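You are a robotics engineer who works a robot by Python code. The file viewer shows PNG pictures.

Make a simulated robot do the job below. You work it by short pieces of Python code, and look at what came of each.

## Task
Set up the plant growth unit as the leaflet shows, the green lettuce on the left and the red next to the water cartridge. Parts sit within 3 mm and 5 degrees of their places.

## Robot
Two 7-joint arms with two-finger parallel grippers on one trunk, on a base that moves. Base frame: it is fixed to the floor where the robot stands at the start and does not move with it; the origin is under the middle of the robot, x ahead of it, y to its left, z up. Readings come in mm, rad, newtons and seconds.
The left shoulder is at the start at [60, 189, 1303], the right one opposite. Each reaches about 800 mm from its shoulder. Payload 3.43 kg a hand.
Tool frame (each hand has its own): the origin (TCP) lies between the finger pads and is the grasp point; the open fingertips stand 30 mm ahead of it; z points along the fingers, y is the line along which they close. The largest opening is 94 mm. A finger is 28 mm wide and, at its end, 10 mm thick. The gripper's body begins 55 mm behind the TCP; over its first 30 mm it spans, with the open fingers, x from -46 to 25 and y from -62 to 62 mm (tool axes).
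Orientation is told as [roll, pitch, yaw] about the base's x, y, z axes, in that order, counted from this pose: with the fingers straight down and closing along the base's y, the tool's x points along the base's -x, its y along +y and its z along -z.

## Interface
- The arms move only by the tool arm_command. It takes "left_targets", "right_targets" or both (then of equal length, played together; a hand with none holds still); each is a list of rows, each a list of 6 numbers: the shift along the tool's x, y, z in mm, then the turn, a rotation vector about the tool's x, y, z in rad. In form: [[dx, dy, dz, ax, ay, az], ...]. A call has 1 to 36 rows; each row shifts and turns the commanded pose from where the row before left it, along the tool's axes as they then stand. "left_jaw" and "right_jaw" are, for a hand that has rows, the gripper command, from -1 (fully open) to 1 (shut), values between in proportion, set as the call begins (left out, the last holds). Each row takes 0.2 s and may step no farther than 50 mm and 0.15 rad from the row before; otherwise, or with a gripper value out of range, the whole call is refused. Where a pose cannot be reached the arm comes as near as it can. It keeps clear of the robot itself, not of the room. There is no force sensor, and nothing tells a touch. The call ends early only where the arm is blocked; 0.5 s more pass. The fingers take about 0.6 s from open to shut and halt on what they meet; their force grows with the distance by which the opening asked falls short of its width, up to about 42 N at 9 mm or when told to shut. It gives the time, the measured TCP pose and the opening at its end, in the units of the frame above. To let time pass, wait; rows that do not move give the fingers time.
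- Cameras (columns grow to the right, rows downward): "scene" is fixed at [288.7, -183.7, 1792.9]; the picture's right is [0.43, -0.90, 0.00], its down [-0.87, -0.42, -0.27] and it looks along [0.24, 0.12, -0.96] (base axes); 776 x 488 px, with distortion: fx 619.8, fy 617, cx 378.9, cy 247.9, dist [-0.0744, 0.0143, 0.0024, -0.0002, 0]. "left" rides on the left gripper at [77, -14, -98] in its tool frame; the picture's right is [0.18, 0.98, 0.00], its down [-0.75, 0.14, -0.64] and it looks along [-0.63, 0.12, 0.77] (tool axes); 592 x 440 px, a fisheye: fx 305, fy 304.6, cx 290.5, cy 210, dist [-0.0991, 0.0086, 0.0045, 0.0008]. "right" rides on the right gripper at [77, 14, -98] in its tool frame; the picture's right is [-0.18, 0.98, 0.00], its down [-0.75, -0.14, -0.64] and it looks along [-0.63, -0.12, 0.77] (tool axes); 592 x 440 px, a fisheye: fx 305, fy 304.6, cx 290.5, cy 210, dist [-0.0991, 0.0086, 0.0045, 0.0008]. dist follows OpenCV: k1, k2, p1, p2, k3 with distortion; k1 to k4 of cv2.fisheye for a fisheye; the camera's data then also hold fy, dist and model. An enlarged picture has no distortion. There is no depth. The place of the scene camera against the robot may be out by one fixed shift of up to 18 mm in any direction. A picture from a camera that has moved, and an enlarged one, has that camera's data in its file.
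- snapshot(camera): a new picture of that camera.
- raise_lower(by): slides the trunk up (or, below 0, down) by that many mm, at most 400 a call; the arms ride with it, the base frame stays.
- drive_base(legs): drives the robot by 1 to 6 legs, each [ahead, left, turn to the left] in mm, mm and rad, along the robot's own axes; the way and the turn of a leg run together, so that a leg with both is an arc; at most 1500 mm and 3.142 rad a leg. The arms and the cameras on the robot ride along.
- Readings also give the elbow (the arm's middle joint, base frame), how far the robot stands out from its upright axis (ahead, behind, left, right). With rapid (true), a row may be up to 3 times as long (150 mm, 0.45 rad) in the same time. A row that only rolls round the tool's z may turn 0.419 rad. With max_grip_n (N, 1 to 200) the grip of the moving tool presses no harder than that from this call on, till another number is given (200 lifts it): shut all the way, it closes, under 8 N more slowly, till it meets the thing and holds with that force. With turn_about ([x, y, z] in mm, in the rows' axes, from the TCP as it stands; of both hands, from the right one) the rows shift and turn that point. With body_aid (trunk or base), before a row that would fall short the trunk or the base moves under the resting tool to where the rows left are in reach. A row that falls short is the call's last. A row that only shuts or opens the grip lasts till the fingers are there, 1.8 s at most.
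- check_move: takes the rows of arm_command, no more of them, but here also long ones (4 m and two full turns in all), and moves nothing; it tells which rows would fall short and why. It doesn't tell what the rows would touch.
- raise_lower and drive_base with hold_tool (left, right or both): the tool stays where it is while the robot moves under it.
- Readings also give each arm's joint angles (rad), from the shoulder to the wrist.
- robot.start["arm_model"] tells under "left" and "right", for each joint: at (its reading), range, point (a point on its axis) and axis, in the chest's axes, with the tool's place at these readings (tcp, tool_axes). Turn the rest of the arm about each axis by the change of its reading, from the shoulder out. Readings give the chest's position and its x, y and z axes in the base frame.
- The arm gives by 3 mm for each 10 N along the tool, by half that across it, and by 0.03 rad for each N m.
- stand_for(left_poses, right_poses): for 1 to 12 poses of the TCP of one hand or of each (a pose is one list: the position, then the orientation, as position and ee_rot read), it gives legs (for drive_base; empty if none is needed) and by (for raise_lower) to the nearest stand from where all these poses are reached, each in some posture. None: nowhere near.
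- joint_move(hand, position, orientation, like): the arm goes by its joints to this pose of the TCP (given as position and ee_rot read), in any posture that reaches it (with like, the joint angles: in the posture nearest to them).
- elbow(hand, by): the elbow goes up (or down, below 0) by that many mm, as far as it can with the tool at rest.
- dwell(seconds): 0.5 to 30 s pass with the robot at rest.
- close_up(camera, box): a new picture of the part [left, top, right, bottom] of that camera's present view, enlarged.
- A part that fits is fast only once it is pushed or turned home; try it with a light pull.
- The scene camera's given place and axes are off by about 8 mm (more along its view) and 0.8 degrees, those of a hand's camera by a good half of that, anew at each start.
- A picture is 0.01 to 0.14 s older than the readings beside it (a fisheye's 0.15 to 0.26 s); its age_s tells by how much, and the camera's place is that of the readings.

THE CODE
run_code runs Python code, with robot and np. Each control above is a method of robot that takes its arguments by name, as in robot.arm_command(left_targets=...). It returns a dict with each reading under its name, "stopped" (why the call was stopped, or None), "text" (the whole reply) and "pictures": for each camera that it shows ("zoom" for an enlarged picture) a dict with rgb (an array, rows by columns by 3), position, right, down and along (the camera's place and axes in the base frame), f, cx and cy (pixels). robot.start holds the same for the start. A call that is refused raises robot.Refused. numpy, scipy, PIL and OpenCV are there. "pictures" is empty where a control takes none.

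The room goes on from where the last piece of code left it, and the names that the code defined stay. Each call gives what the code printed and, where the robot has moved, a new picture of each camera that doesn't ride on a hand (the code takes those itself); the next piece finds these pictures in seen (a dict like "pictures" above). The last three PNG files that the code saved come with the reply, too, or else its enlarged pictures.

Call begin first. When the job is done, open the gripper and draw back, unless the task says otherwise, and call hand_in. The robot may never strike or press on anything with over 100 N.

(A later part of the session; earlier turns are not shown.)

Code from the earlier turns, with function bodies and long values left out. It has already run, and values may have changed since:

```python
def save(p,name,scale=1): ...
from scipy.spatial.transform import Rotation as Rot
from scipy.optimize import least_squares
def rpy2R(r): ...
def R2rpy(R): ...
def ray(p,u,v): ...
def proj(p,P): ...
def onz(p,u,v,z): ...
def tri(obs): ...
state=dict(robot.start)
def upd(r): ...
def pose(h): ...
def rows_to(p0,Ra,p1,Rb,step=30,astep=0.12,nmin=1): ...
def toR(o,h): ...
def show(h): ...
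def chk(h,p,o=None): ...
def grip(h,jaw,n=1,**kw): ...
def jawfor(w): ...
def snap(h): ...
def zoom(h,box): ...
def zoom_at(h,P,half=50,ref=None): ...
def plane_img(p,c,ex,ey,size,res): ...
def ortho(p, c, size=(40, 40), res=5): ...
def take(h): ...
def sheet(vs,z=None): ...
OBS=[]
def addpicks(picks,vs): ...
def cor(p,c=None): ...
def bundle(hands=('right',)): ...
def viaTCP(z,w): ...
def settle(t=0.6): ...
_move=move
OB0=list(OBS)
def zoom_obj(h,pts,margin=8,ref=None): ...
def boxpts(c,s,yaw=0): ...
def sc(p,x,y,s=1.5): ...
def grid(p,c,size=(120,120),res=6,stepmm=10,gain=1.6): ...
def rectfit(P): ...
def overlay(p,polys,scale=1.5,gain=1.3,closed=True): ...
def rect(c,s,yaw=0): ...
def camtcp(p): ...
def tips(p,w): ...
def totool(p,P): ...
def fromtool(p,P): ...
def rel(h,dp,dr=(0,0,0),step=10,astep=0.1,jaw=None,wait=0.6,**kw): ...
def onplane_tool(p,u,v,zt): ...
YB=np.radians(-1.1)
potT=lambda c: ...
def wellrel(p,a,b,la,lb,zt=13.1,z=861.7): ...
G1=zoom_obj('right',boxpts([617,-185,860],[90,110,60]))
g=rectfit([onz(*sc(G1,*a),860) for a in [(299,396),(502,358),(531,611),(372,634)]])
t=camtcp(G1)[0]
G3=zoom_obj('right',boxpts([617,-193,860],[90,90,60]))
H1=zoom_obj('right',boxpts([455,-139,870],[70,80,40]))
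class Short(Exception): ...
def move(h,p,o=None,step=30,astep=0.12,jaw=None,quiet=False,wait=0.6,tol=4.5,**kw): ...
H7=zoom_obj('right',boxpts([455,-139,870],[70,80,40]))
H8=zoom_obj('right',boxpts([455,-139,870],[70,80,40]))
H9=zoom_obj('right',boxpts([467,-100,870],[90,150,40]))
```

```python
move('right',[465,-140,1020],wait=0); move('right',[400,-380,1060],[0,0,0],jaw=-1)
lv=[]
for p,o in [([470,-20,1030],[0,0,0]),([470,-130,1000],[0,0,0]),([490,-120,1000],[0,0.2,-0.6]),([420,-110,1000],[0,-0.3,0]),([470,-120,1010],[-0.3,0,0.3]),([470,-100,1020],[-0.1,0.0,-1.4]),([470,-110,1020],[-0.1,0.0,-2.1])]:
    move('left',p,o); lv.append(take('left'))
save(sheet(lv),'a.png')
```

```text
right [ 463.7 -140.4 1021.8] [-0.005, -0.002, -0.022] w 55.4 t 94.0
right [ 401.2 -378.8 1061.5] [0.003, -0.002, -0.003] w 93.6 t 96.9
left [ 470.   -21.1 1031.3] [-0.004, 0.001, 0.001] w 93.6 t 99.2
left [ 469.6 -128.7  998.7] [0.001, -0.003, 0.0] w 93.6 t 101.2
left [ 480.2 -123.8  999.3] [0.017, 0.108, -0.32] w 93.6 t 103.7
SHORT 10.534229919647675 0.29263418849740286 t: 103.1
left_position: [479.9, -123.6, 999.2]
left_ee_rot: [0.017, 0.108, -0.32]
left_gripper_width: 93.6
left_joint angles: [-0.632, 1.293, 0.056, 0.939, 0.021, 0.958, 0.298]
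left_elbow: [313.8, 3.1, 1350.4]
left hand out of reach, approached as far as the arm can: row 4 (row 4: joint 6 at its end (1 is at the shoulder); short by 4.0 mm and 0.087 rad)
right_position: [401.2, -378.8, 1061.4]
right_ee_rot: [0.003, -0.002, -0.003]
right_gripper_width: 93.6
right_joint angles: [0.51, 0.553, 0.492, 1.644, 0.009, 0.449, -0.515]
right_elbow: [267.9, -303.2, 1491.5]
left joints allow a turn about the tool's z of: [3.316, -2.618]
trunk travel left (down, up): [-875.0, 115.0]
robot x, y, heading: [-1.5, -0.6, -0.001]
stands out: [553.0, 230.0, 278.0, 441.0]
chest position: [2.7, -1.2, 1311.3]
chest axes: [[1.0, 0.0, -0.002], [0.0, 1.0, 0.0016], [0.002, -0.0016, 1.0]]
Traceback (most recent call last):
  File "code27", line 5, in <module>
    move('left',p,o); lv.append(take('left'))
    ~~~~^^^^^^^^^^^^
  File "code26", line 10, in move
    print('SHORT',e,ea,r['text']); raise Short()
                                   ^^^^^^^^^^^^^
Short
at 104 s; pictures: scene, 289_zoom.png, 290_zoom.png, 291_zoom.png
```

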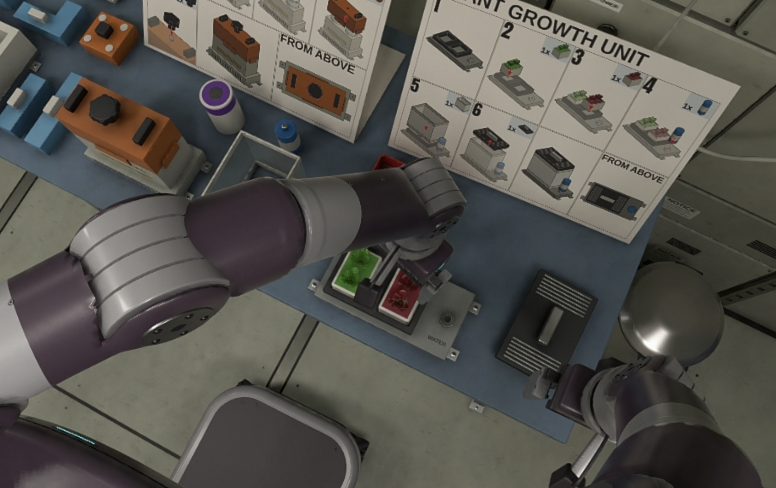

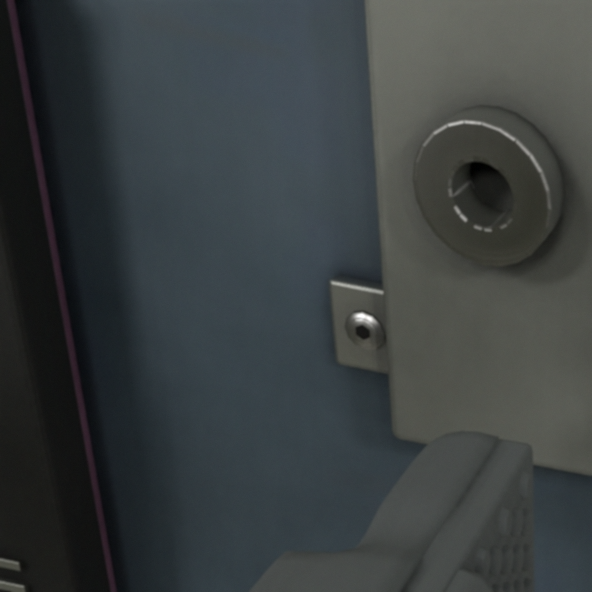

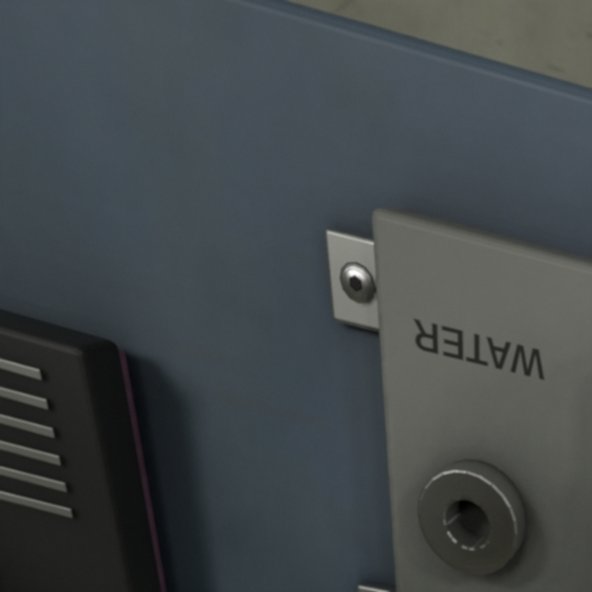

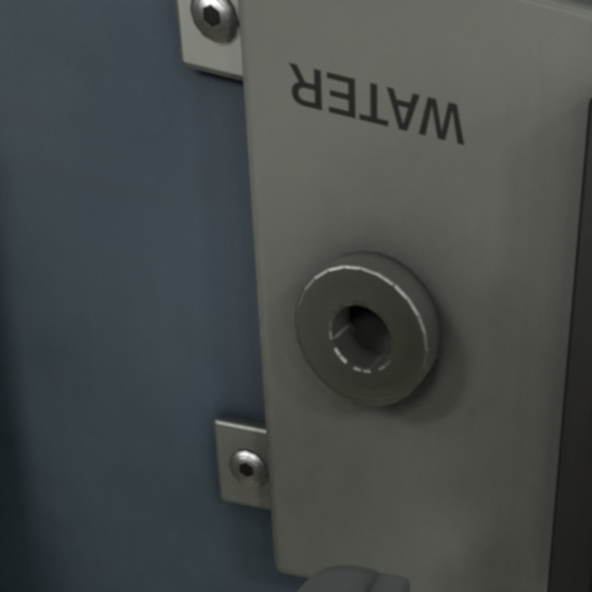

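```python
def reach(h,p,o=None):
    p0,Ra=pose(h); rows=rows_to(p0,Ra,p,toR(o,h),50,0.15)
    t=robot.check_move(**{h+'_targets':rows[:36]})['text']
    ok=t.startswith('every row is in reach')
    if not ok: print('no',p,o,t)
    return ok
lv.append(take('left'))
for p,o in [([420,-110,1000],[0,-0.3,0]),([470,-90,1010],[-0.3,0,0.4]),([470,-60,1020],[-0.15,0.0,-1.2]),([470,-60,1020],[-0.15,0.0,-1.9]),([470,-10,990],[0,0,-0.3])]:
    if reach('left',p,o): move('left',p,o); lv.append(take('left'))
save(sheet(lv),'a.png')
```

```text
left [ 419.8 -109.9  999.6] [-0.003, -0.301, -0.001] w 93.6 t 105.9
left [ 469.1  -88.6 1009.9] [-0.303, 0.0, 0.402] w 93.6 t 108.0
left [ 471.7  -62.1 1019.2] [-0.149, 0.002, -1.197] w 93.6 t 111.9
left [ 467.3  -58.3 1020.1] [-0.149, 0.005, -1.899] w 93.6 t 114.1
left [471.3 -11.5 991.1] [-0.005, 0.002, -0.3] w 93.6 t 118.0
at 118 s; pictures: scene, a.png
```

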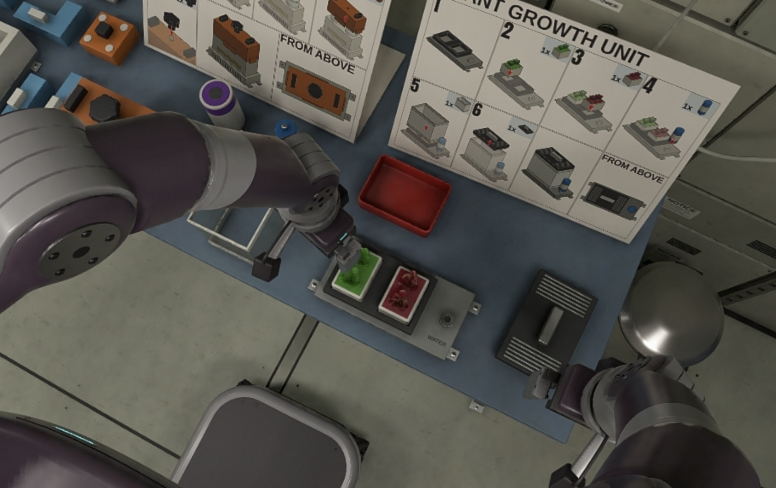

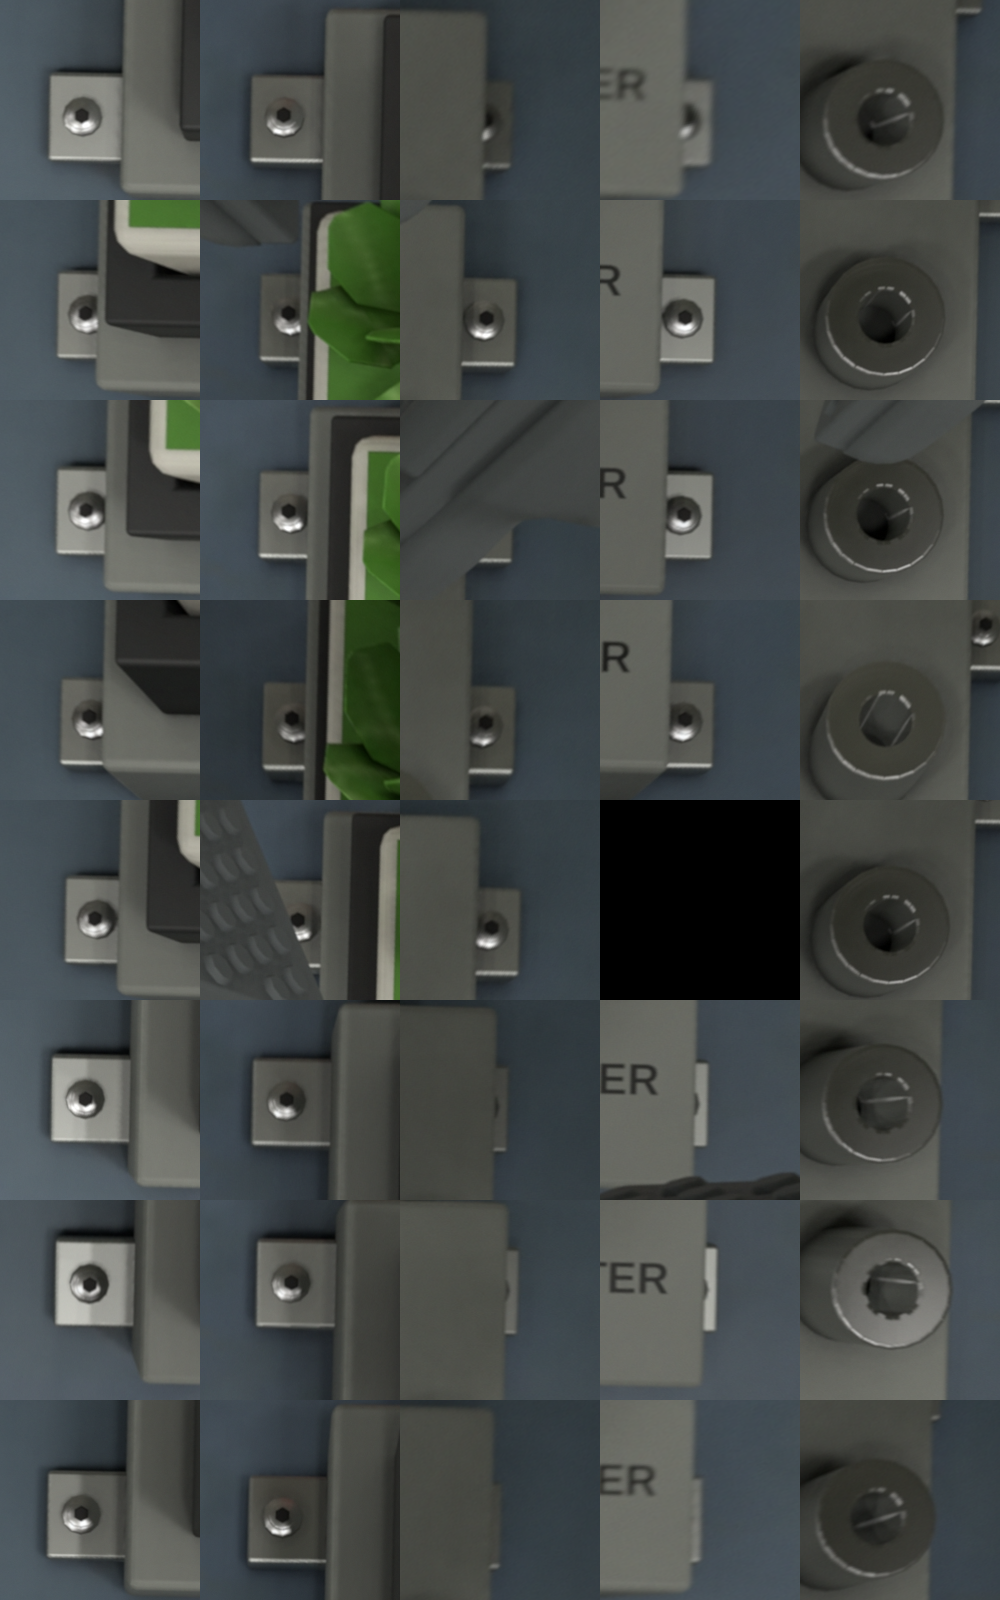

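```python
pl={0:{'s_nl':(82,115),'s_fl':(284,115),'hole':(884,119)},
1:{'s_nl':(86,313),'s_fl':(288,313),'s_fr':(486,318),'s_nr':(685,317),'hole':(886,316)},
2:{'s_nl':(86,510),'s_fl':(288,511),'s_nr':(683,514),'hole':(885,514)},
3:{'s_nl':(89,717),'s_fl':(291,719),'s_fr':(485,723),'s_nr':(684,719),'hole':(886,719)},
4:{'s_nl':(95,919),'s_fl':(297,920),'s_fr':(491,928),'hole':(891,923)},
5:{'s_nl':(85,1098),'s_fl':(286,1099),'hole':(884,1102)},
6:{'s_nl':(89,1285),'s_fl':(291,1282),'hole':(892,1289)},
7:{'s_nl':(81,1513),'s_fl':(282,1515),'hole':(878,1516)}}
OBS.clear(); addpicks(pl,lv); OB1=list(OBS)
OBS[:]=[(viaTCP(o[0],0.25),)+o[1:] for o in OB0+OB1]; FX=bundle(('right','left'))
move('left',[480,110,1050],[0,0,0])
C1=zoom_obj('left',boxpts([510,120,880],[190,130,130])); 
K1=zoom_obj('left',boxpts([630,145,860],[50,50,90]))
save(C1,'a.png',1.5); save(K1,'b.png',1.5)
```

```text
right [-0.04  0.08  2.52] [0.35 0.26 0.21] sd [0.65 0.52 0.85] [0.1  0.13 0.13]
left [-1.7  -2.44 -0.29] [ 0.05 -0.21 -0.23] sd [0.68 0.54 0.88] [0.1  0.12 0.13]
hole [ 465.43 -213.58  851.39] [0.31 0.35 0.89]
s_fl [509.12  -6.43 825.42] [0.39 0.42 0.97]
s_fr [ 505.07 -246.46  824.62] [0.36 0.44 1.01]
s_nl [429.06  -5.03 825.22] [0.39 0.44 0.95]
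s_nr [ 424.74 -244.98  824.49] [0.39 0.44 0.95]
chi2 41.81538051770811 130
[[ 0.65  0.63  0.64 -0.7  -0.64 -0.67 -0.48 -0.53 -0.22  0.19  0.03  0.14 -0.39 -0.44 -0.06 -0.55 -0.44  0.09 -0.01  0.78  0.71  0.46  0.53  0.26
  -2.34 -1.68 -0.66 -0.77 -0.61 -0.07 -0.21  0.06  0.41  0.15  0.16 -0.5  -0.28 -0.18 -0.72 -0.64 -0.59 -0.7  -0.61  0.91  0.79  0.58  0.75 -0.14
  -0.08 -0.1  -0.33 -0.12 -0.38 -0.19 -0.52 -0.34  1.    1.21  0.61  0.11 -0.48 -0.07 -0.1  -0.08 -0.06]
 [-0.36 -0.36 -0.17  0.27  0.09 -0.1   0.08  0.03  0.07  0.05  0.02  0.25  0.18  0.05  0.23 -0.28 -0.31 -0.17 -0.2  -0.42 -0.09 -0.15 -0.05  0.07
  -0.49 -0.67 -0.12  0.13  0.02  0.09 -0.28 -0.04  0.48  0.69  0.33 -0.17 -0.15  0.21 -0.1  -0.2  -0.16 -0.05 -0.08  0.28  0.38  0.3   0.4   0.07
  -0.01 -0.1  -0.35 -0.26  0.51  0.32  0.96  0.35 -1.14 -0.78 -0.72 -0.04 -0.18 -0.38  0.64  0.61  0.4 ]]
left [ 479.7  110.2 1050.7] [0.002, -0.003, -0.002] w 93.6 t 120.1
at 120 s; pictures: scene, a.png, b.png
```

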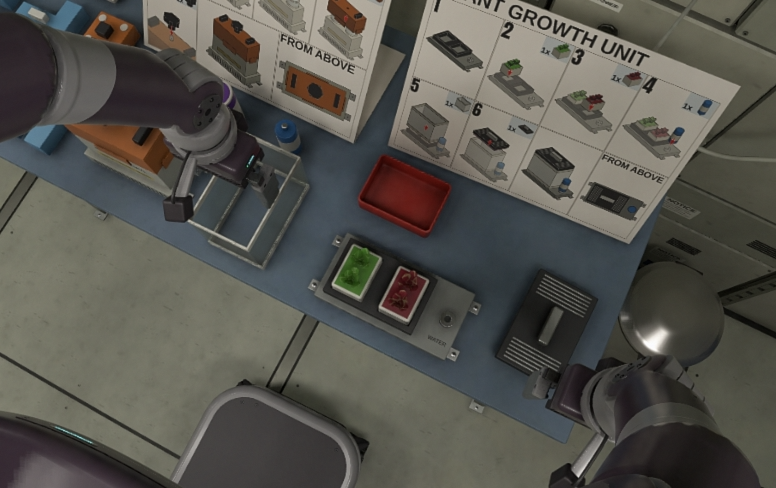

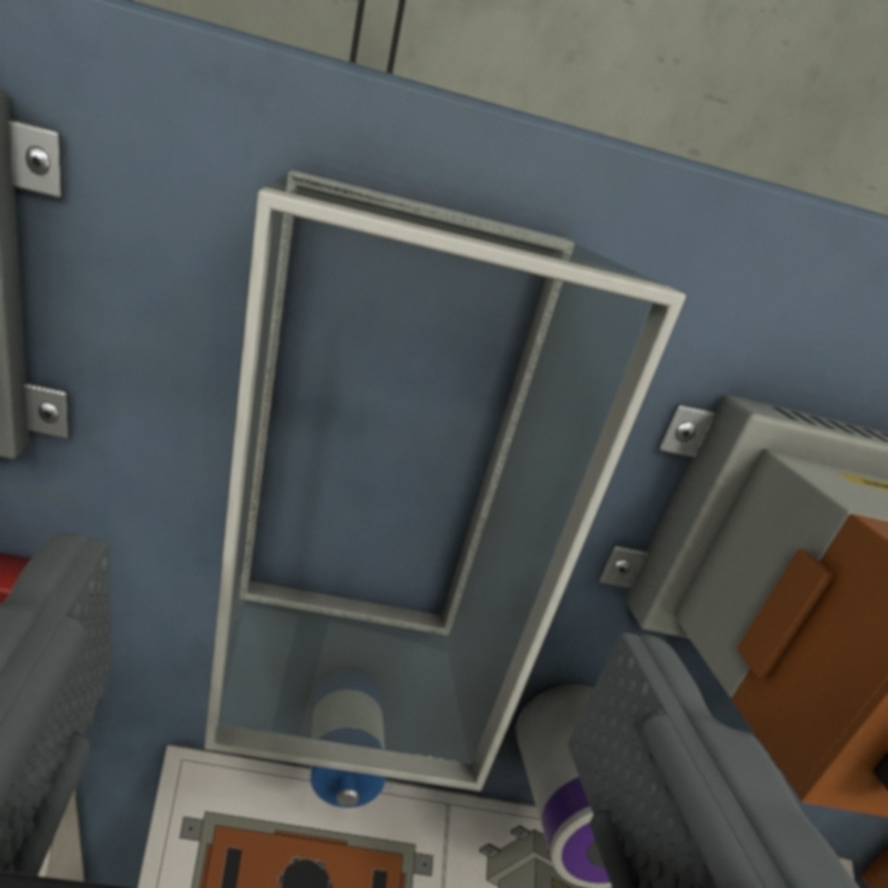

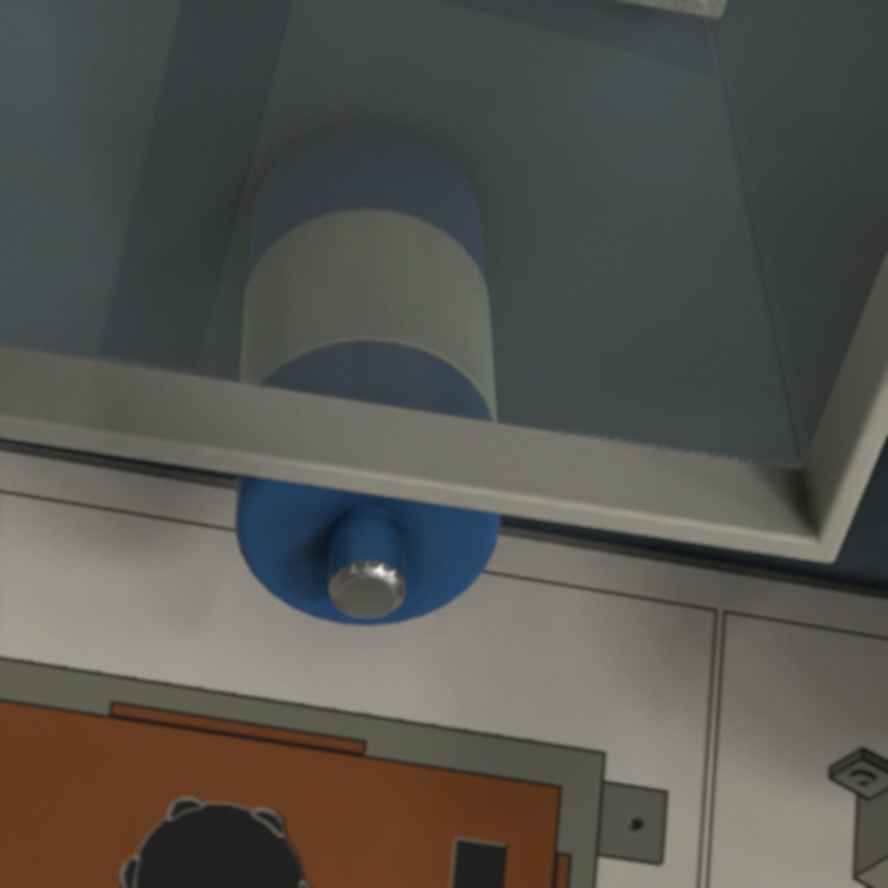

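```python
move('left',[560,60,1020],[0,0,0.7])
K2=zoom_obj('left',boxpts([630,145,860],[60,60,90])); C2=zoom_obj('left',boxpts([510,120,880],[190,130,130])); f2=cor(snap('left'))
move('left',[590,140,1020],[0,0,0])
K3=zoom_obj('left',boxpts([630,145,860],[60,60,90])); f3=cor(snap('left'))
save(np.hstack([K2['rgb'],K3['rgb']]),'a.png'); save(C2,'b.png',1.5); save(np.hstack([f2['rgb'],f3['rgb']]),'c.png')
```

```text
left [ 557.8   60.7 1017.6] [-0.002, 0.002, 0.701] w 93.6 t 122.4
left [ 592.2  140.7 1020.6] [-0.001, -0.002, 0.004] w 93.6 t 124.7
at 125 s; pictures: scene, a.png, b.png, c.png
```

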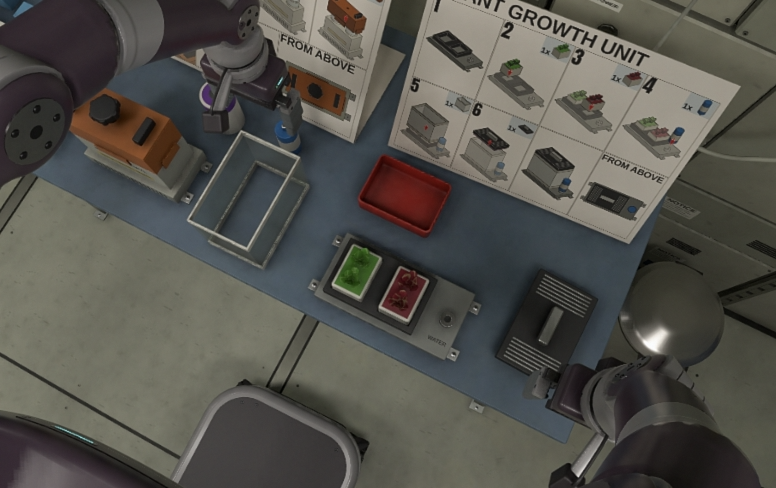

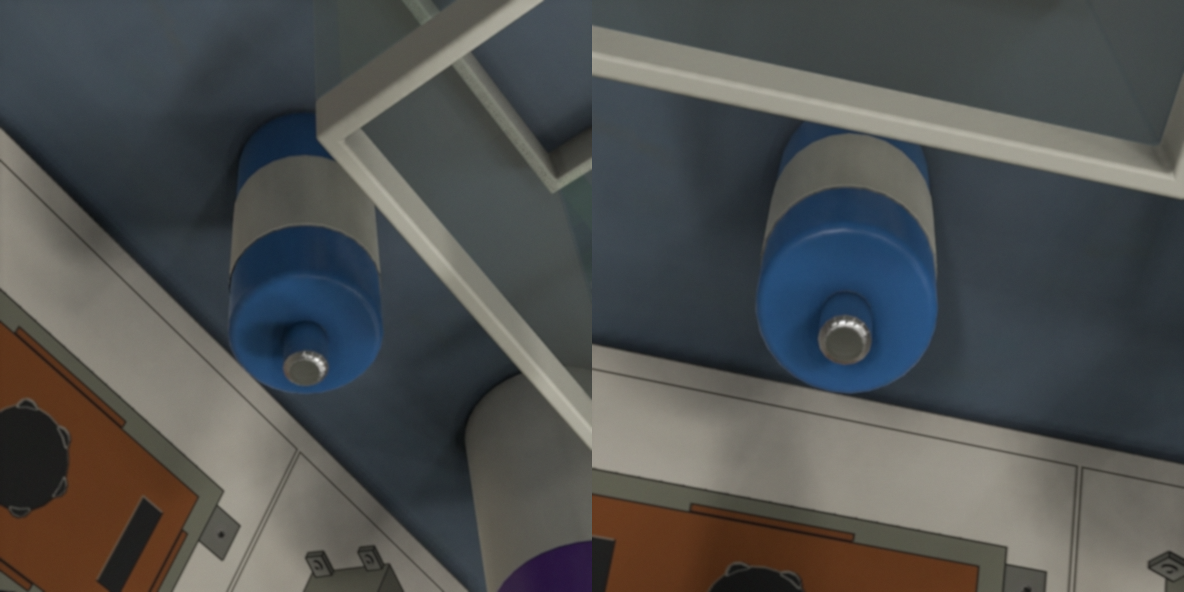

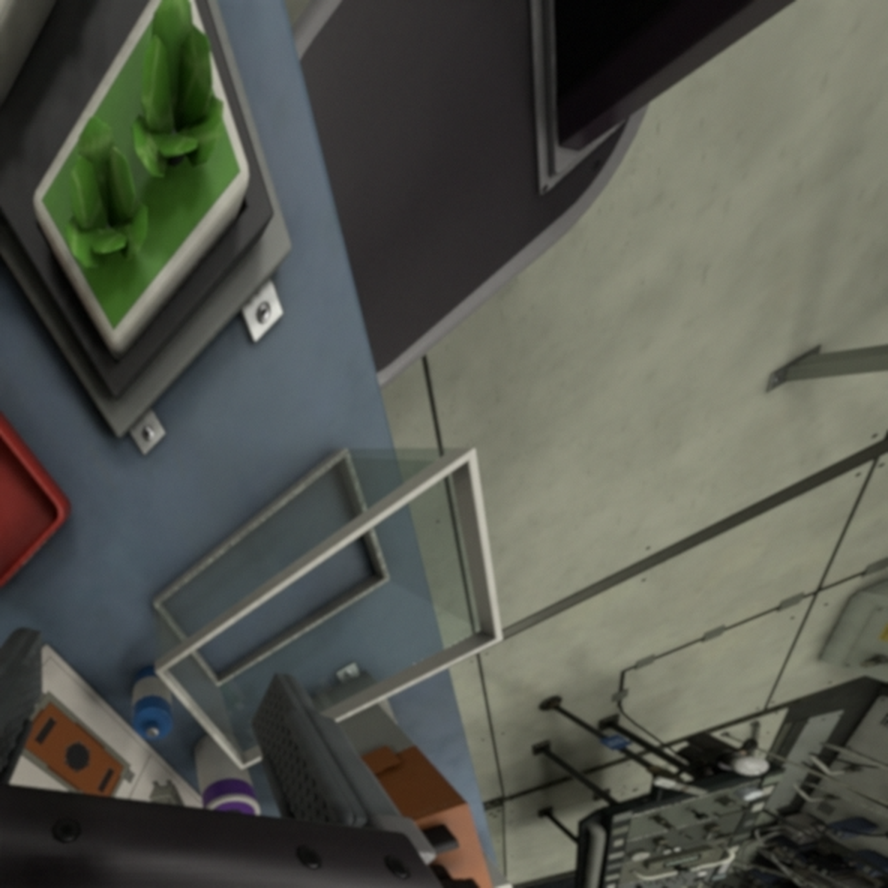

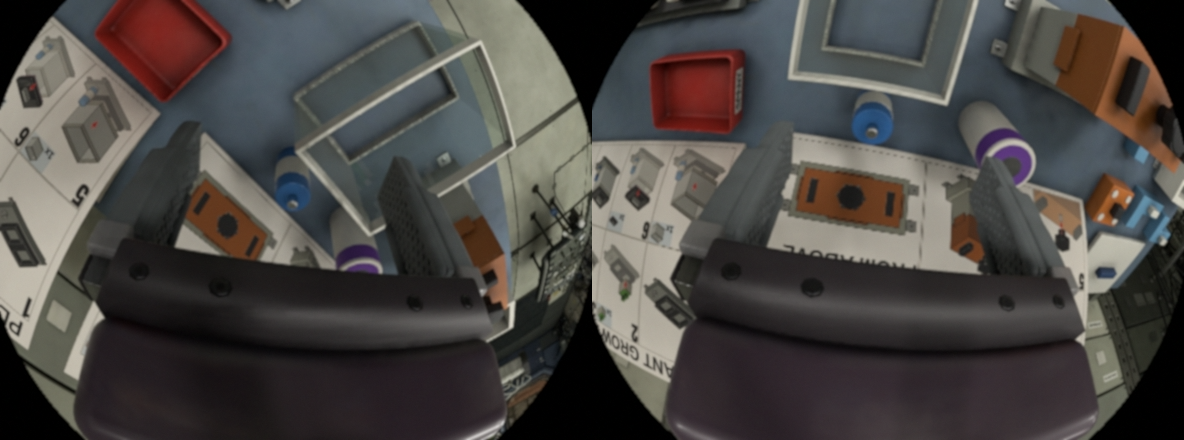

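```python
tip=tri([sc(K1,366,596),(K2,305,372),(K3,844-592,345)]); print('tip',tip)
print('ch fr top',tri([sc(C1,205,749),(K2,317,136),sc(C2,155,669)]))
print('ch fl top',tri([sc(C1,481,791),sc(K1,833,562),sc(C2,246,768),(K3,1178-592,197)]))
print('ch nr top',tri([sc(C1,259,192),sc(C2,475,449)]))
print('ch nl top',tri([sc(C1,686,296),sc(C2,502,640)]))
print('ch nr bot',tri([sc(C1,289,172),sc(C2,348,449)]))
print('leaflet',tri([sc(K1,637,823),(K2,221,534),(K3,1028-592,590)]),tri([sc(K1,720,611),(K2,298,452),(K3,1080-592,467)]))
print('leaflet knob',tri([(f2,228,226),(f3,851-592,196)]))
def circ(c,r,n=24): 
    a=np.linspace(0,2*np.pi,n,endpoint=False); return np.array(c)+np.stack([r*np.cos(a),r*np.sin(a),0*a],1)
T=tip[0]
ps=[circ([T[0],T[1],T[2]-1],4.5),circ([T[0],T[1],T[2]-12],15.5),circ([T[0],T[1],820],15.5)]
save(np.hstack([overlay(K,ps,scale=1) for K in (K2,K3)]),'a.png')
```

```text
tip (array([620.23, 135.28, 905.11]), array([0.96, 0.09, 0.92]))
ch fr top (array([569.81,  74.88, 945.7 ]), array([0.57, 0.41, 0.94]))
ch fl top (array([568.57, 172.84, 948.55]), array([0.42, 0.3 , 1.64, 1.24]))
ch nr top (array([416.1 ,  77.07, 945.87]), array([0.29, 0.29]))
ch nl top (array([416.91, 175.64, 945.08]), array([0.06, 0.06]))
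ch nr bot (array([416.07,  77.  , 836.03]), array([0.29, 0.29]))
leaflet (array([696.11, 192.75, 863.84]), array([1.05, 0.14, 1.14])) (array([677.6 , 204.31, 832.59]), array([1.02, 0.16, 1.08]))
leaflet knob (array([704.26, 128.92, 879.76]), array([1.21, 1.21]))
at 125 s; pictures: a.png
```

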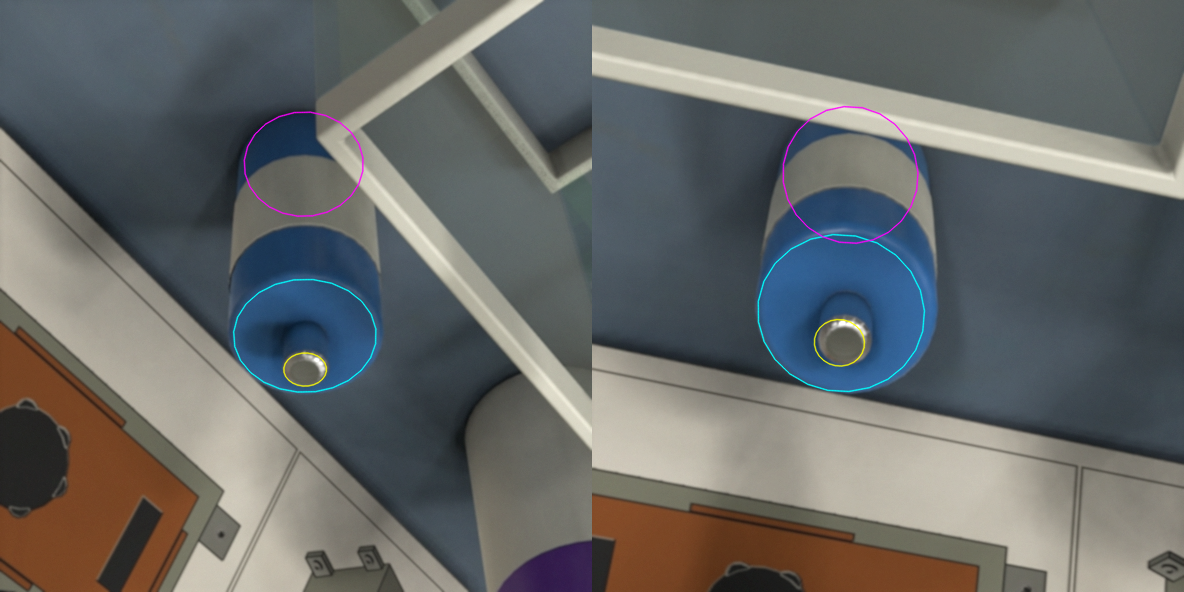

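```python
print(state['chest position'],state['left_joint angles'])
chk('left',[620.2,135.7,893],[0,0,0])
chk('left',[460,60,1080],[-np.pi/2,0,0])
chk('right',[460,-20,1080],[np.pi/2,0,0])
print(robot.stand_for(left_poses=[[620.2,135.7,885,0,0,0],[620.2,135.7,1020,0,0,0],[460,60,1080,-1.57,0,0]],right_poses=[[460,-20,1080,1.57,0,0],[465,-213,915,0,0,0]])['text'])
```

```text
[2.7, -0.0, 1310.5] [-0.089, 1.147, 0.175, 0.986, -0.002, 0.831, 0.094]
left hand would fall short: row 3 (row 3: joint 6 at its end (1 is at the shoulder); short by 21.0 mm and 0.0 rad; the last pose is in reach with the trunk moved by -50.0 mm; with body_aid the robot looks for a place from which the rows are in reach)
left hand would fall short: row 6, 7, 8, 9, 10, 11 (row 6: joint 6 at its end (1 is at the shoulder); short by 8.0 mm and 0.07 rad; another posture of the arm reaches the last pose; with body_aid the robot looks for a place from which the rows are in reach)
right hand would fall short: row 6, 7, 8, 9, 10, 11 (row 6: joint 6 at its end (1 is at the shoulder); short by 11.0 mm and 0.052 rad; another posture of the arm reaches the last pose; with body_aid the robot looks for a place from which the rows are in reach)
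legs: [[150.0, 0.0, 0.0]]
by: 0.0
at 125 s; pictures: scene
```

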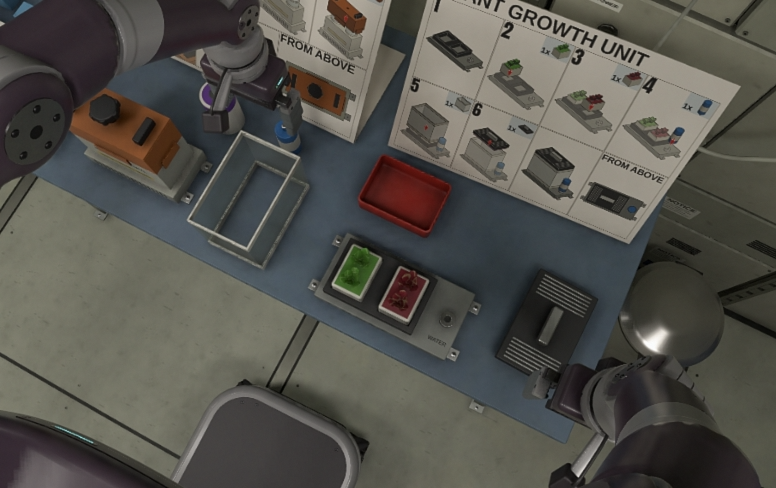

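```python
r=upd(robot.raise_lower(by=-60,hold_tool='both')); print(r['text'])
chk('left',[620.2,135.7,890],[0,0,0])
chk('left',[620.2,135.7,890],[0,-0.1,0])
```

```text
t: 126.5
left_position: [592.7, 140.5, 1021.2]
left_ee_rot: [-0.001, -0.004, 0.004]
left_gripper_width: 93.6
left_joint angles: [-0.089, 1.023, 0.166, 1.037, -0.002, 0.911, 0.094]
left_elbow: [352.9, 163.2, 1361.1]
right_position: [400.7, -379.0, 1060.1]
right_ee_rot: [0.001, -0.002, -0.002]
right_gripper_width: 93.6
right_joint angles: [0.513, 0.398, 0.506, 1.646, 0.007, 0.588, -0.517]
right_elbow: [240.2, -293.1, 1466.2]
trunk travel left (down, up): [-819.0, 171.0]
robot x, y, heading: [-1.5, -0.6, -0.001]
stands out: [638.0, 230.0, 259.0, 441.0]
chest position: [2.6, -0.1, 1254.7]
chest axes: [[1.0, 0.0, -0.0021], [0.0, 1.0, 0.0007], [0.0021, -0.0007, 1.0]]
every row is in reach
every row is in reach
at 126 s; pictures: scene
```

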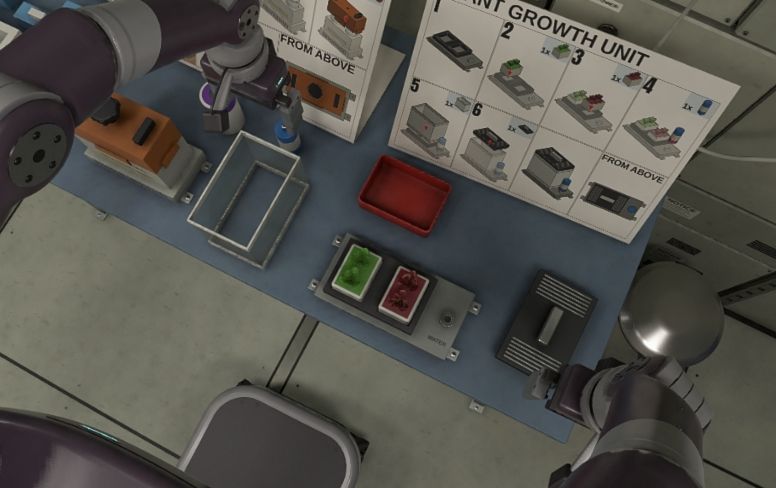

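```python
AM=robot.start['arm_model']
def fk(h,q,chest=None):
    m=AM[h]; R=np.eye(3); t=np.zeros(3); pts=[]
    for i in range(7):
        a=np.array(m['axis'][i]); a/=np.linalg.norm(a); p=np.array(m['point'][i])
        pts.append(R@p+t)
        Ri=Rot.from_rotvec(a*(q[i]-m['at'][i])).as_matrix()
        t=R@(p-Ri@p)+t; R=R@Ri
    C=np.array(state['chest axes']).T; c=np.array(state['chest position'] if chest is None else chest)
    return C@(R@np.array(m['tcp'])+t)+c, C@R@np.array(m['tool_axes']).T, np.array(pts)@C.T+c
def ik(h,p,R,q0,chest=None):
    lo,hi=np.array(AM[h]['range']).T; q0=np.clip(q0,lo+1e-3,hi-1e-3)
    def f(q):
        pp,RR,_=fk(h,q,chest); return np.concatenate([pp-p,300*Rot.from_matrix(RR.T@R).as_rotvec(),0.5*(q-q0)])
    s=least_squares(f,q0,bounds=(lo,hi)); return s.x,np.linalg.norm(s.fun[:6])
for h in('left','right'): print(fk(h,state[h+'_joint angles'])[0],state[h+'_position'])
def path_rows(h,wps,start=None,step=50,astep=0.15):
    p0,Ra=start or pose(h); rows=[]
    for p,o in wps:
        Rb=toR(o,h); rows+=rows_to(p0,Ra,p,Rb,step,astep); p0,Ra=np.array(p,float),Rb
    return rows
def chkpath(h,wps):
    rows=path_rows(h,wps,step=140,astep=0.42); t=robot.check_move(**{h+'_targets':rows})['text']; print(h,len(rows),t)
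def simpath(h,wps,q=None):
    q=np.array(state[h+'_joint angles'] if q is None else q); p0,Ra,_=fk(h,q)
    for p,o in wps:
        Rb=toR(o,h); rv=Rot.from_matrix(Ra.T@Rb).as_rotvec(); em=0
        for s in np.linspace(0,1,9)[1:]:
            q,e=ik(h,p0+(np.array(p)-p0)*s,Ra@Rot.from_rotvec(rv*s).as_matrix(),q); em=max(em,e)
        print(h,p,q,round(em,1),'elbow',fk(h,q)[2][3],'wrist',fk(h,q)[2][5]); p0,Ra=np.array(p,float),Rb
    return q
def Rzx(z,x):
    z=np.array(z,float); z/=np.linalg.norm(z); x=np.array(x,float); x-=z*(x@z); x/=np.linalg.norm(x); return np.stack([x,np.cross(z,x),z],1)
wl=[([520,140,1090],[0,-0.3,0]),([560,150,1120],[0,-1.0,0]),([520,80,1100],Rzx([0.7,-0.7,-0.3],[-0.5,0,-1])),([440,30,1080],Rzx([0,-1,0],[-1,0,0]))]
wr=[([500,-300,1110],[0,-0.9,0]),([500,-200,1100],Rzx([0.7,0.7,-0.3],[-0.5,0,-1])),([440,-110,1080],Rzx([0,1,0],[-1,0,0])),([440,-40,1080],Rzx([0,1,0],[-1,0,0]))]
simpath('left',wl); chkpath('left',wl)
simpath('right',wr); chkpath('right',wr)
```

```text
[ 590.7   142.24 1018.11] [592.7, 140.5, 1021.2]
[ 399.12 -378.21 1057.9 ] [400.7, -379.0, 1060.1]
left [520, 140, 1090] [-0.12  0.43  0.4   1.64 -0.1   0.37  0.21] 0.0 elbow [ 266.25  163.81 1476.8 ] wrist [ 459.43  140.04 1285.85]
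left [560, 150, 1120] [-0.12 -0.29  1.66  1.01 -2.73  0.25  2.8 ] 0.0 elbow [ 176.45  175.3  1401.53] wrist [ 387.46  150.05 1230.7 ]
left [520, 80, 1100] [-0.44 -0.31  1.66  1.15 -2.86  0.46  3.  ] 165.8 elbow [ 163.55  141.35 1403.92] wrist [ 337.32   60.55 1209.95]
left [440, 30, 1080] [ 0.12  0.56  1.33  0.76 -1.68 -1.63  2.06] 190.3 elbow [ 283.43  216.05 1302.44] wrist [ 439.94  235.   1079.97]
left 9 left hand would fall short: row 4, 5, 6, 7, 8, 9 (row 4: joint 2, 3, 5 at its end (1 is at the shoulder); short by 38.0 mm and 0.349 rad; another posture of the arm reaches the last pose; with body_aid the robot looks for a place from which the rows are in reach)
right [500, -300, 1110] [ 0.38 -0.31  1.48  1.34  2.2   0.37 -2.47] 0.0 elbow [ 163.21 -229.54 1433.27] wrist [ 339.37 -299.97 1237.37]
right [500, -200, 1100] [ 0.37 -0.13  1.66  0.98  1.72  0.96 -2.16] 43.3 elbow [ 190.42 -239.1  1380.78] wrist [ 365.77 -307.44 1183.41]
right [440, -110, 1080] [ 0.16  0.93 -0.21  2.25  1.45  0.96 -1.4 ] 196.0 elbow [ 314.25 -229.02 1443.85] wrist [ 396.39 -242.05 1184.13]
right [440, -40, 1080] [-0.04  0.91 -0.22  2.2   1.6   0.96 -1.31] 194.5 elbow [ 313.39 -178.07 1448.89] wrist [ 415.3  -173.72 1195.98]
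right 10 right hand would fall short: row 5, 6, 7, 8, 9, 10 (row 5: joint 6 at its end (1 is at the shoulder); short by 26.0 mm and 0.192 rad; another posture of the arm reaches the last pose; with body_aid the robot looks for a place from which the rows are in reach)
at 126 s; pictures: scene
```

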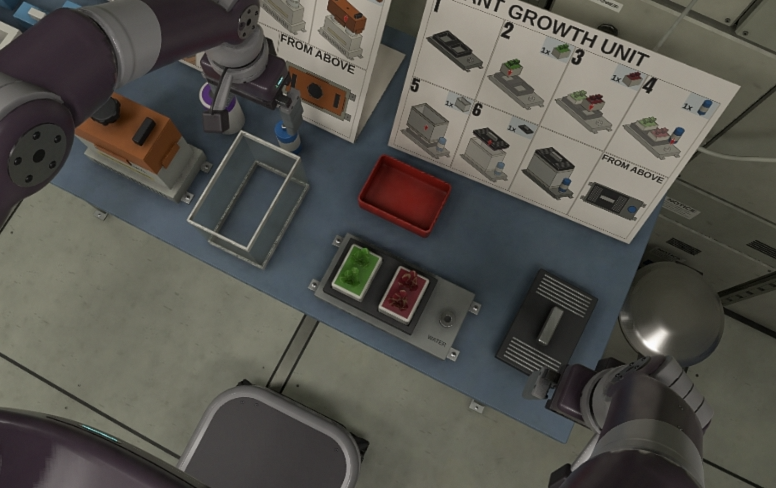

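```python
RL=Rzx([0,-1,0],[-1,0,0]); RR=Rzx([0,1,0],[-1,0,0])
qL,e=ik('left',np.array([460,30,1080.]),RL,np.array([0.1,0.6,0.7,1.4,-1.6,-1.6,1.0])); print(qL,e)
qR,e=ik('right',np.array([460,-130,1080.]),RR,np.array([0.2,0.6,0.7,1.4,-1.6,-1.6,1.0])); print(qR,e)
qR2,e=ik('right',np.array([460,-130,1080.]),RR,np.array([0.2,0.6,0.7,1.4,1.6,-1.6,-1.0])); print(qR2,e)
def sweep(h,q0,q1):
    for s in np.linspace(0,1,7):
        p,R,pts=fk(h,q0+(q1-q0)*s); print(p,R[:,2],'cam',p+R@[77,0,-98],'wrist',pts[5])
q0,e=ik('left',np.array([470,140,1080.]),rpy2R([0,0,0]),np.array(state['left_joint angles'])); print(q0,e)
sweep('left',q0,qL); print(); sweep('right',np.array(state['right_joint angles']),qR)
```

```text
[ 0.11  0.9   0.59  1.34 -1.68 -1.61  1.88] 0.0014148434485140007
[ 0.35  0.96  0.54  1.25 -1.9  -1.7   1.94] 0.0017055882137541937
[ 0.77  1.51 -0.45  1.67  2.86 -2.01  1.44] 487.5762384677789
[-0.12  0.49  0.33  1.64  0.    0.68  0.12] 0.0015632240823257463
[ 470.  140. 1080.] [-0.  0. -1.] cam [ 393.  140. 1178.] wrist [ 470.01  140.04 1285.  ]
[ 544.89  166.84 1058.39] [ 0.33  0.06 -0.94] cam [ 440.2   156.15 1125.18] wrist [ 477.42  155.55 1251.64]
[ 600.97  157.81 1051.73] [ 0.58 -0.07 -0.81] cam [ 481.38  155.65 1086.73] wrist [ 481.28  171.68 1217.58]
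[ 622.41  119.57 1050.89] [ 0.69 -0.33 -0.64] cam [ 499.58  136.91 1062.96] wrist [ 481.49  188.07 1183.09]
[ 600.92   70.88 1053.06] [ 0.6  -0.65 -0.47] cam [ 483.56  112.85 1053.75] wrist [ 477.99  204.35 1148.46]
[ 540.92   34.84 1061.28] [ 0.34 -0.9  -0.26] cam [ 437.63  104.57 1059.95] wrist [ 470.79  220.12 1113.99]
[ 460.   30. 1080.] [ 0. -1. -0.] cam [ 383.  128. 1080.] wrist [ 459.94  235.   1079.98]

[ 399.12 -378.21 1057.9 ] [ 0.  0. -1.] cam [ 321.67 -378.25 1155.55] wrist [ 398.17 -378.59 1262.9 ]
[ 472.22 -420.5  1044.07] [ 0.28 -0.22 -0.93] cam [ 371.23 -395.03 1112.53] wrist [ 414.45 -375.42 1235.53]
[ 550.79 -407.49 1046.17] [ 0.6  -0.18 -0.78] cam [ 431.54 -386.58 1075.78] wrist [ 428.64 -370.45 1206.59]
[ 602.39 -341.81 1052.48] [ 0.79  0.11 -0.6 ] cam [ 477.76 -342.47 1051.67] wrist [ 440.51 -363.77 1176.33]
[ 602.29 -249.55 1058.12] [ 0.74  0.52 -0.42] cam [ 481.72 -277.56 1043.58] wrist [ 449.81 -355.52 1144.99]
[ 547.47 -168.44 1065.48] [ 0.44  0.87 -0.23] cam [ 439.35 -229.29 1053.68] wrist [ 456.36 -345.87 1112.82]
[ 460. -130. 1080.] [ 0.  1. -0.] cam [ 383. -228. 1080.] wrist [ 459.97 -335.   1080.09]
at 126 s; pictures: none, as the robot has not moved
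```

```python
move('left',[620.2,135.7,1005],[0,0,0],jaw=jawfor(52),wait=0)
move('left',[620.2,135.7,935],[0,0,0],step=15)
K4=zoom_obj('left',boxpts([620,136,880],[60,80,90])); print(camtcp(K4)[0])
T=np.array([620.2,135.7,905])
ps=[circ([T[0],T[1],T[2]-1],4.5),circ([T[0],T[1],T[2]-13],16.5),circ([T[0],T[1],820],16.5)]
save(overlay(K4,ps+tips(K4,52)),'a.png')
```

```text
left [ 608.3  138.5 1011.8] [0.001, 0.0, 0.004] w 52.5 t 127.3
SHORT 13.988924190229984 0.0041231054639271954 t: 127.3
left_position: [608.3, 138.5, 1011.8]
left_ee_rot: [0.001, 0.0, 0.004]
left_gripper_width: 52.5
left_joint angles: [-0.093, 1.152, 0.061, 0.965, -0.003, 0.962, 0.098]
left_elbow: [368.8, 161.0, 1339.0]
left hand out of reach, approached as far as the arm can: row 2 (row 2: joint 6 at its end (1 is at the shoulder); short by 13.0 mm and 0.0 rad)
right_position: [400.6, -379.1, 1060.2]
right_ee_rot: [0.001, -0.002, -0.002]
right_gripper_width: 93.6
right_joint angles: [0.513, 0.391, 0.524, 1.635, 0.007, 0.586, -0.518]
right_elbow: [240.2, -293.1, 1466.2]
left joints allow a turn about the tool's z of: [2.967, -2.793]
trunk travel left (down, up): [-823.0, 167.0]
robot x, y, heading: [-1.5, -0.6, -0.001]
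stands out: [654.0, 230.0, 259.0, 441.0]
chest position: [2.8, -1.4, 1255.6]
chest axes: [[1.0, 0.0, -0.0022], [0.0, 1.0, 0.0008], [0.0022, -0.0008, 1.0]]
Traceback (most recent call last):
  File "code36", line 2, in <module>
    move('left',[620.2,135.7,1005],[0,0,0],jaw=jawfor(52),wait=0)
    ~~~~^^^^^^^^^^^^^^^^^^^^^^^^^^^^^^^^^^^^^^^^^^^^^^^^^^^^^^^^^
  File "code26", line 10, in move
    print('SHORT',e,ea,r['text']); raise Short()
                                   ^^^^^^^^^^^^^
Short
at 127 s; pictures: scene
```

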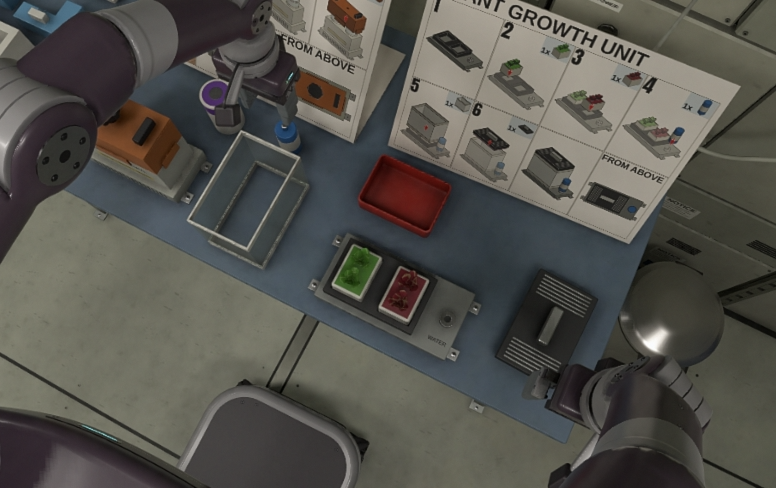

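```python
r=upd(robot.drive_base(legs=[[70,0,0]],hold_tool='both')); print(r['text'])
chk('left',[620.2,135.7,1005],[0,0,0]); chk('left',[620.2,135.7,880],[0,0,0])
```

```text
t: 130.2
left_position: [608.0, 138.2, 1011.9]
left_ee_rot: [0.001, 0.0, 0.002]
left_gripper_width: 52.5
left_joint angles: [-0.105, 0.867, 0.225, 1.353, -0.003, 0.695, 0.112]
left_elbow: [407.7, 157.0, 1396.6]
right_position: [400.5, -379.3, 1059.7]
right_ee_rot: [0.003, -0.002, -0.004]
right_gripper_width: 93.6
right_joint angles: [0.616, 0.222, 0.616, 1.838, 0.01, 0.464, -0.623]
right_elbow: [275.2, -290.0, 1489.1]
trunk travel left (down, up): [-825.0, 165.0]
robot x, y, heading: [70.2, -0.2, -0.002]
stands out: [584.0, 241.0, 260.0, 441.0]
chest position: [72.3, -1.0, 1257.0]
chest axes: [[1.0, -0.0015, -0.0016], [0.0015, 1.0, 0.0007], [0.0016, -0.0007, 1.0]]
every row is in reach
every row is in reach
at 130 s; pictures: scene
```

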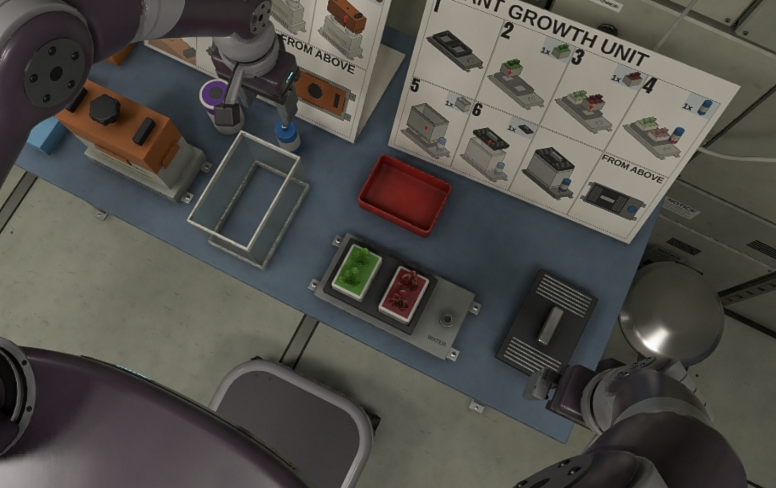

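```python
move('left',[620.2,135.7,1000],[0,0,0],jaw=jawfor(52))
move('left',[620.2,135.7,938],[0,0,0],step=15)
K4=zoom_obj('left',boxpts([620,136,880],[60,80,90])); print(camtcp(K4)[0])
T=np.array([620.2,135.7,905])
ps=[circ([T[0],T[1],T[2]-1],4.5),circ([T[0],T[1],T[2]-13],16.5),circ([T[0],T[1],820],16.5)]
save(overlay(K4,ps+tips(K4,52)),'a.png')
```

```text
left [620.  135.7 999.8] [0.004, 0.001, 0.003] w 52.5 t 131.4
left [619.7 134.9 938.1] [-0.005, -0.001, -0.008] w 52.5 t 133.4
[619.63 134.44 937.51]
at 133 s; pictures: scene, a.png
```

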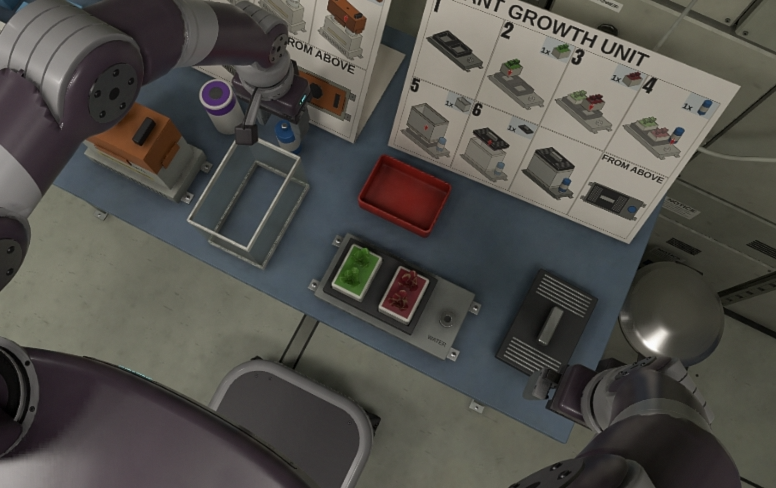

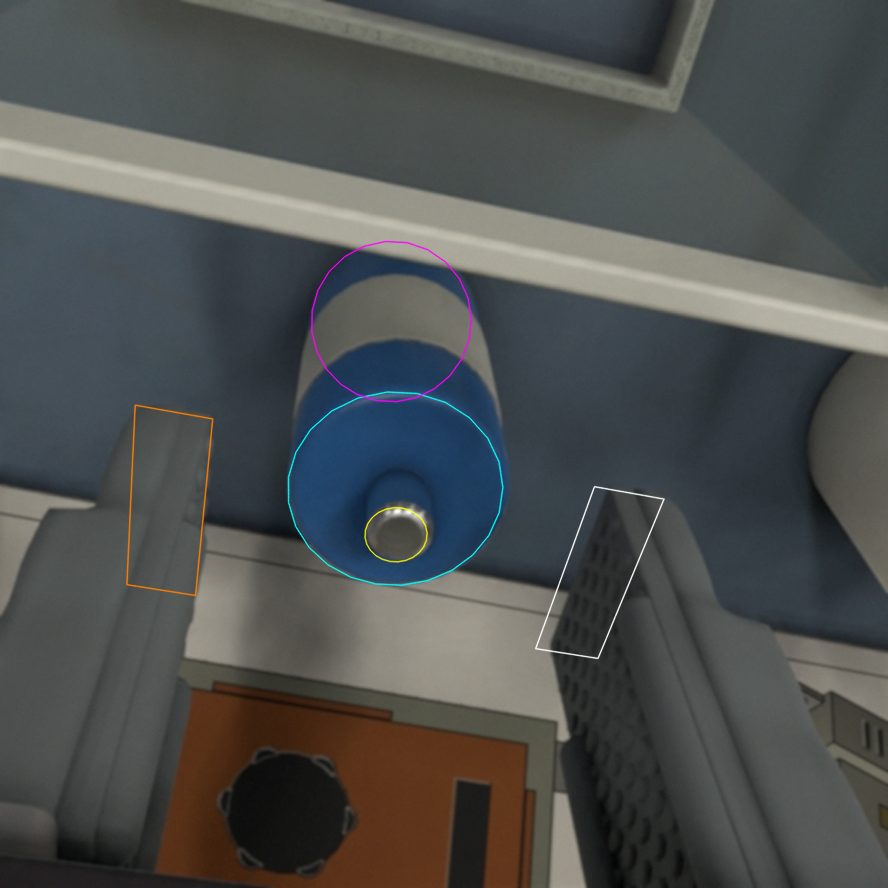

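```python
rel('left',[0.5,1.2,896-937.7],dr=[0.003,0,0.005],step=8)
grip('left',1,n=1,max_grip_n=25); settle(); show('left')
K5=zoom_obj('left',boxpts([620,136,880],[60,80,90])); print(camtcp(K5)[0])
save(overlay(K5,ps),'a.png')
```

```text
left [620.5 137.5 895.2] [-0.004, 0.001, 0.002] w 52.5 t 135.5
left [620.3 137.3 895.2] [0.003, -0.001, 0.002] w 33.4 t 136.8
left [620.2 137.2 895.3] [0.003, -0.001, 0.002] w 33.4 t 137.4
[619.65 136.86 896.36]
at 137 s; pictures: scene, a.png
```

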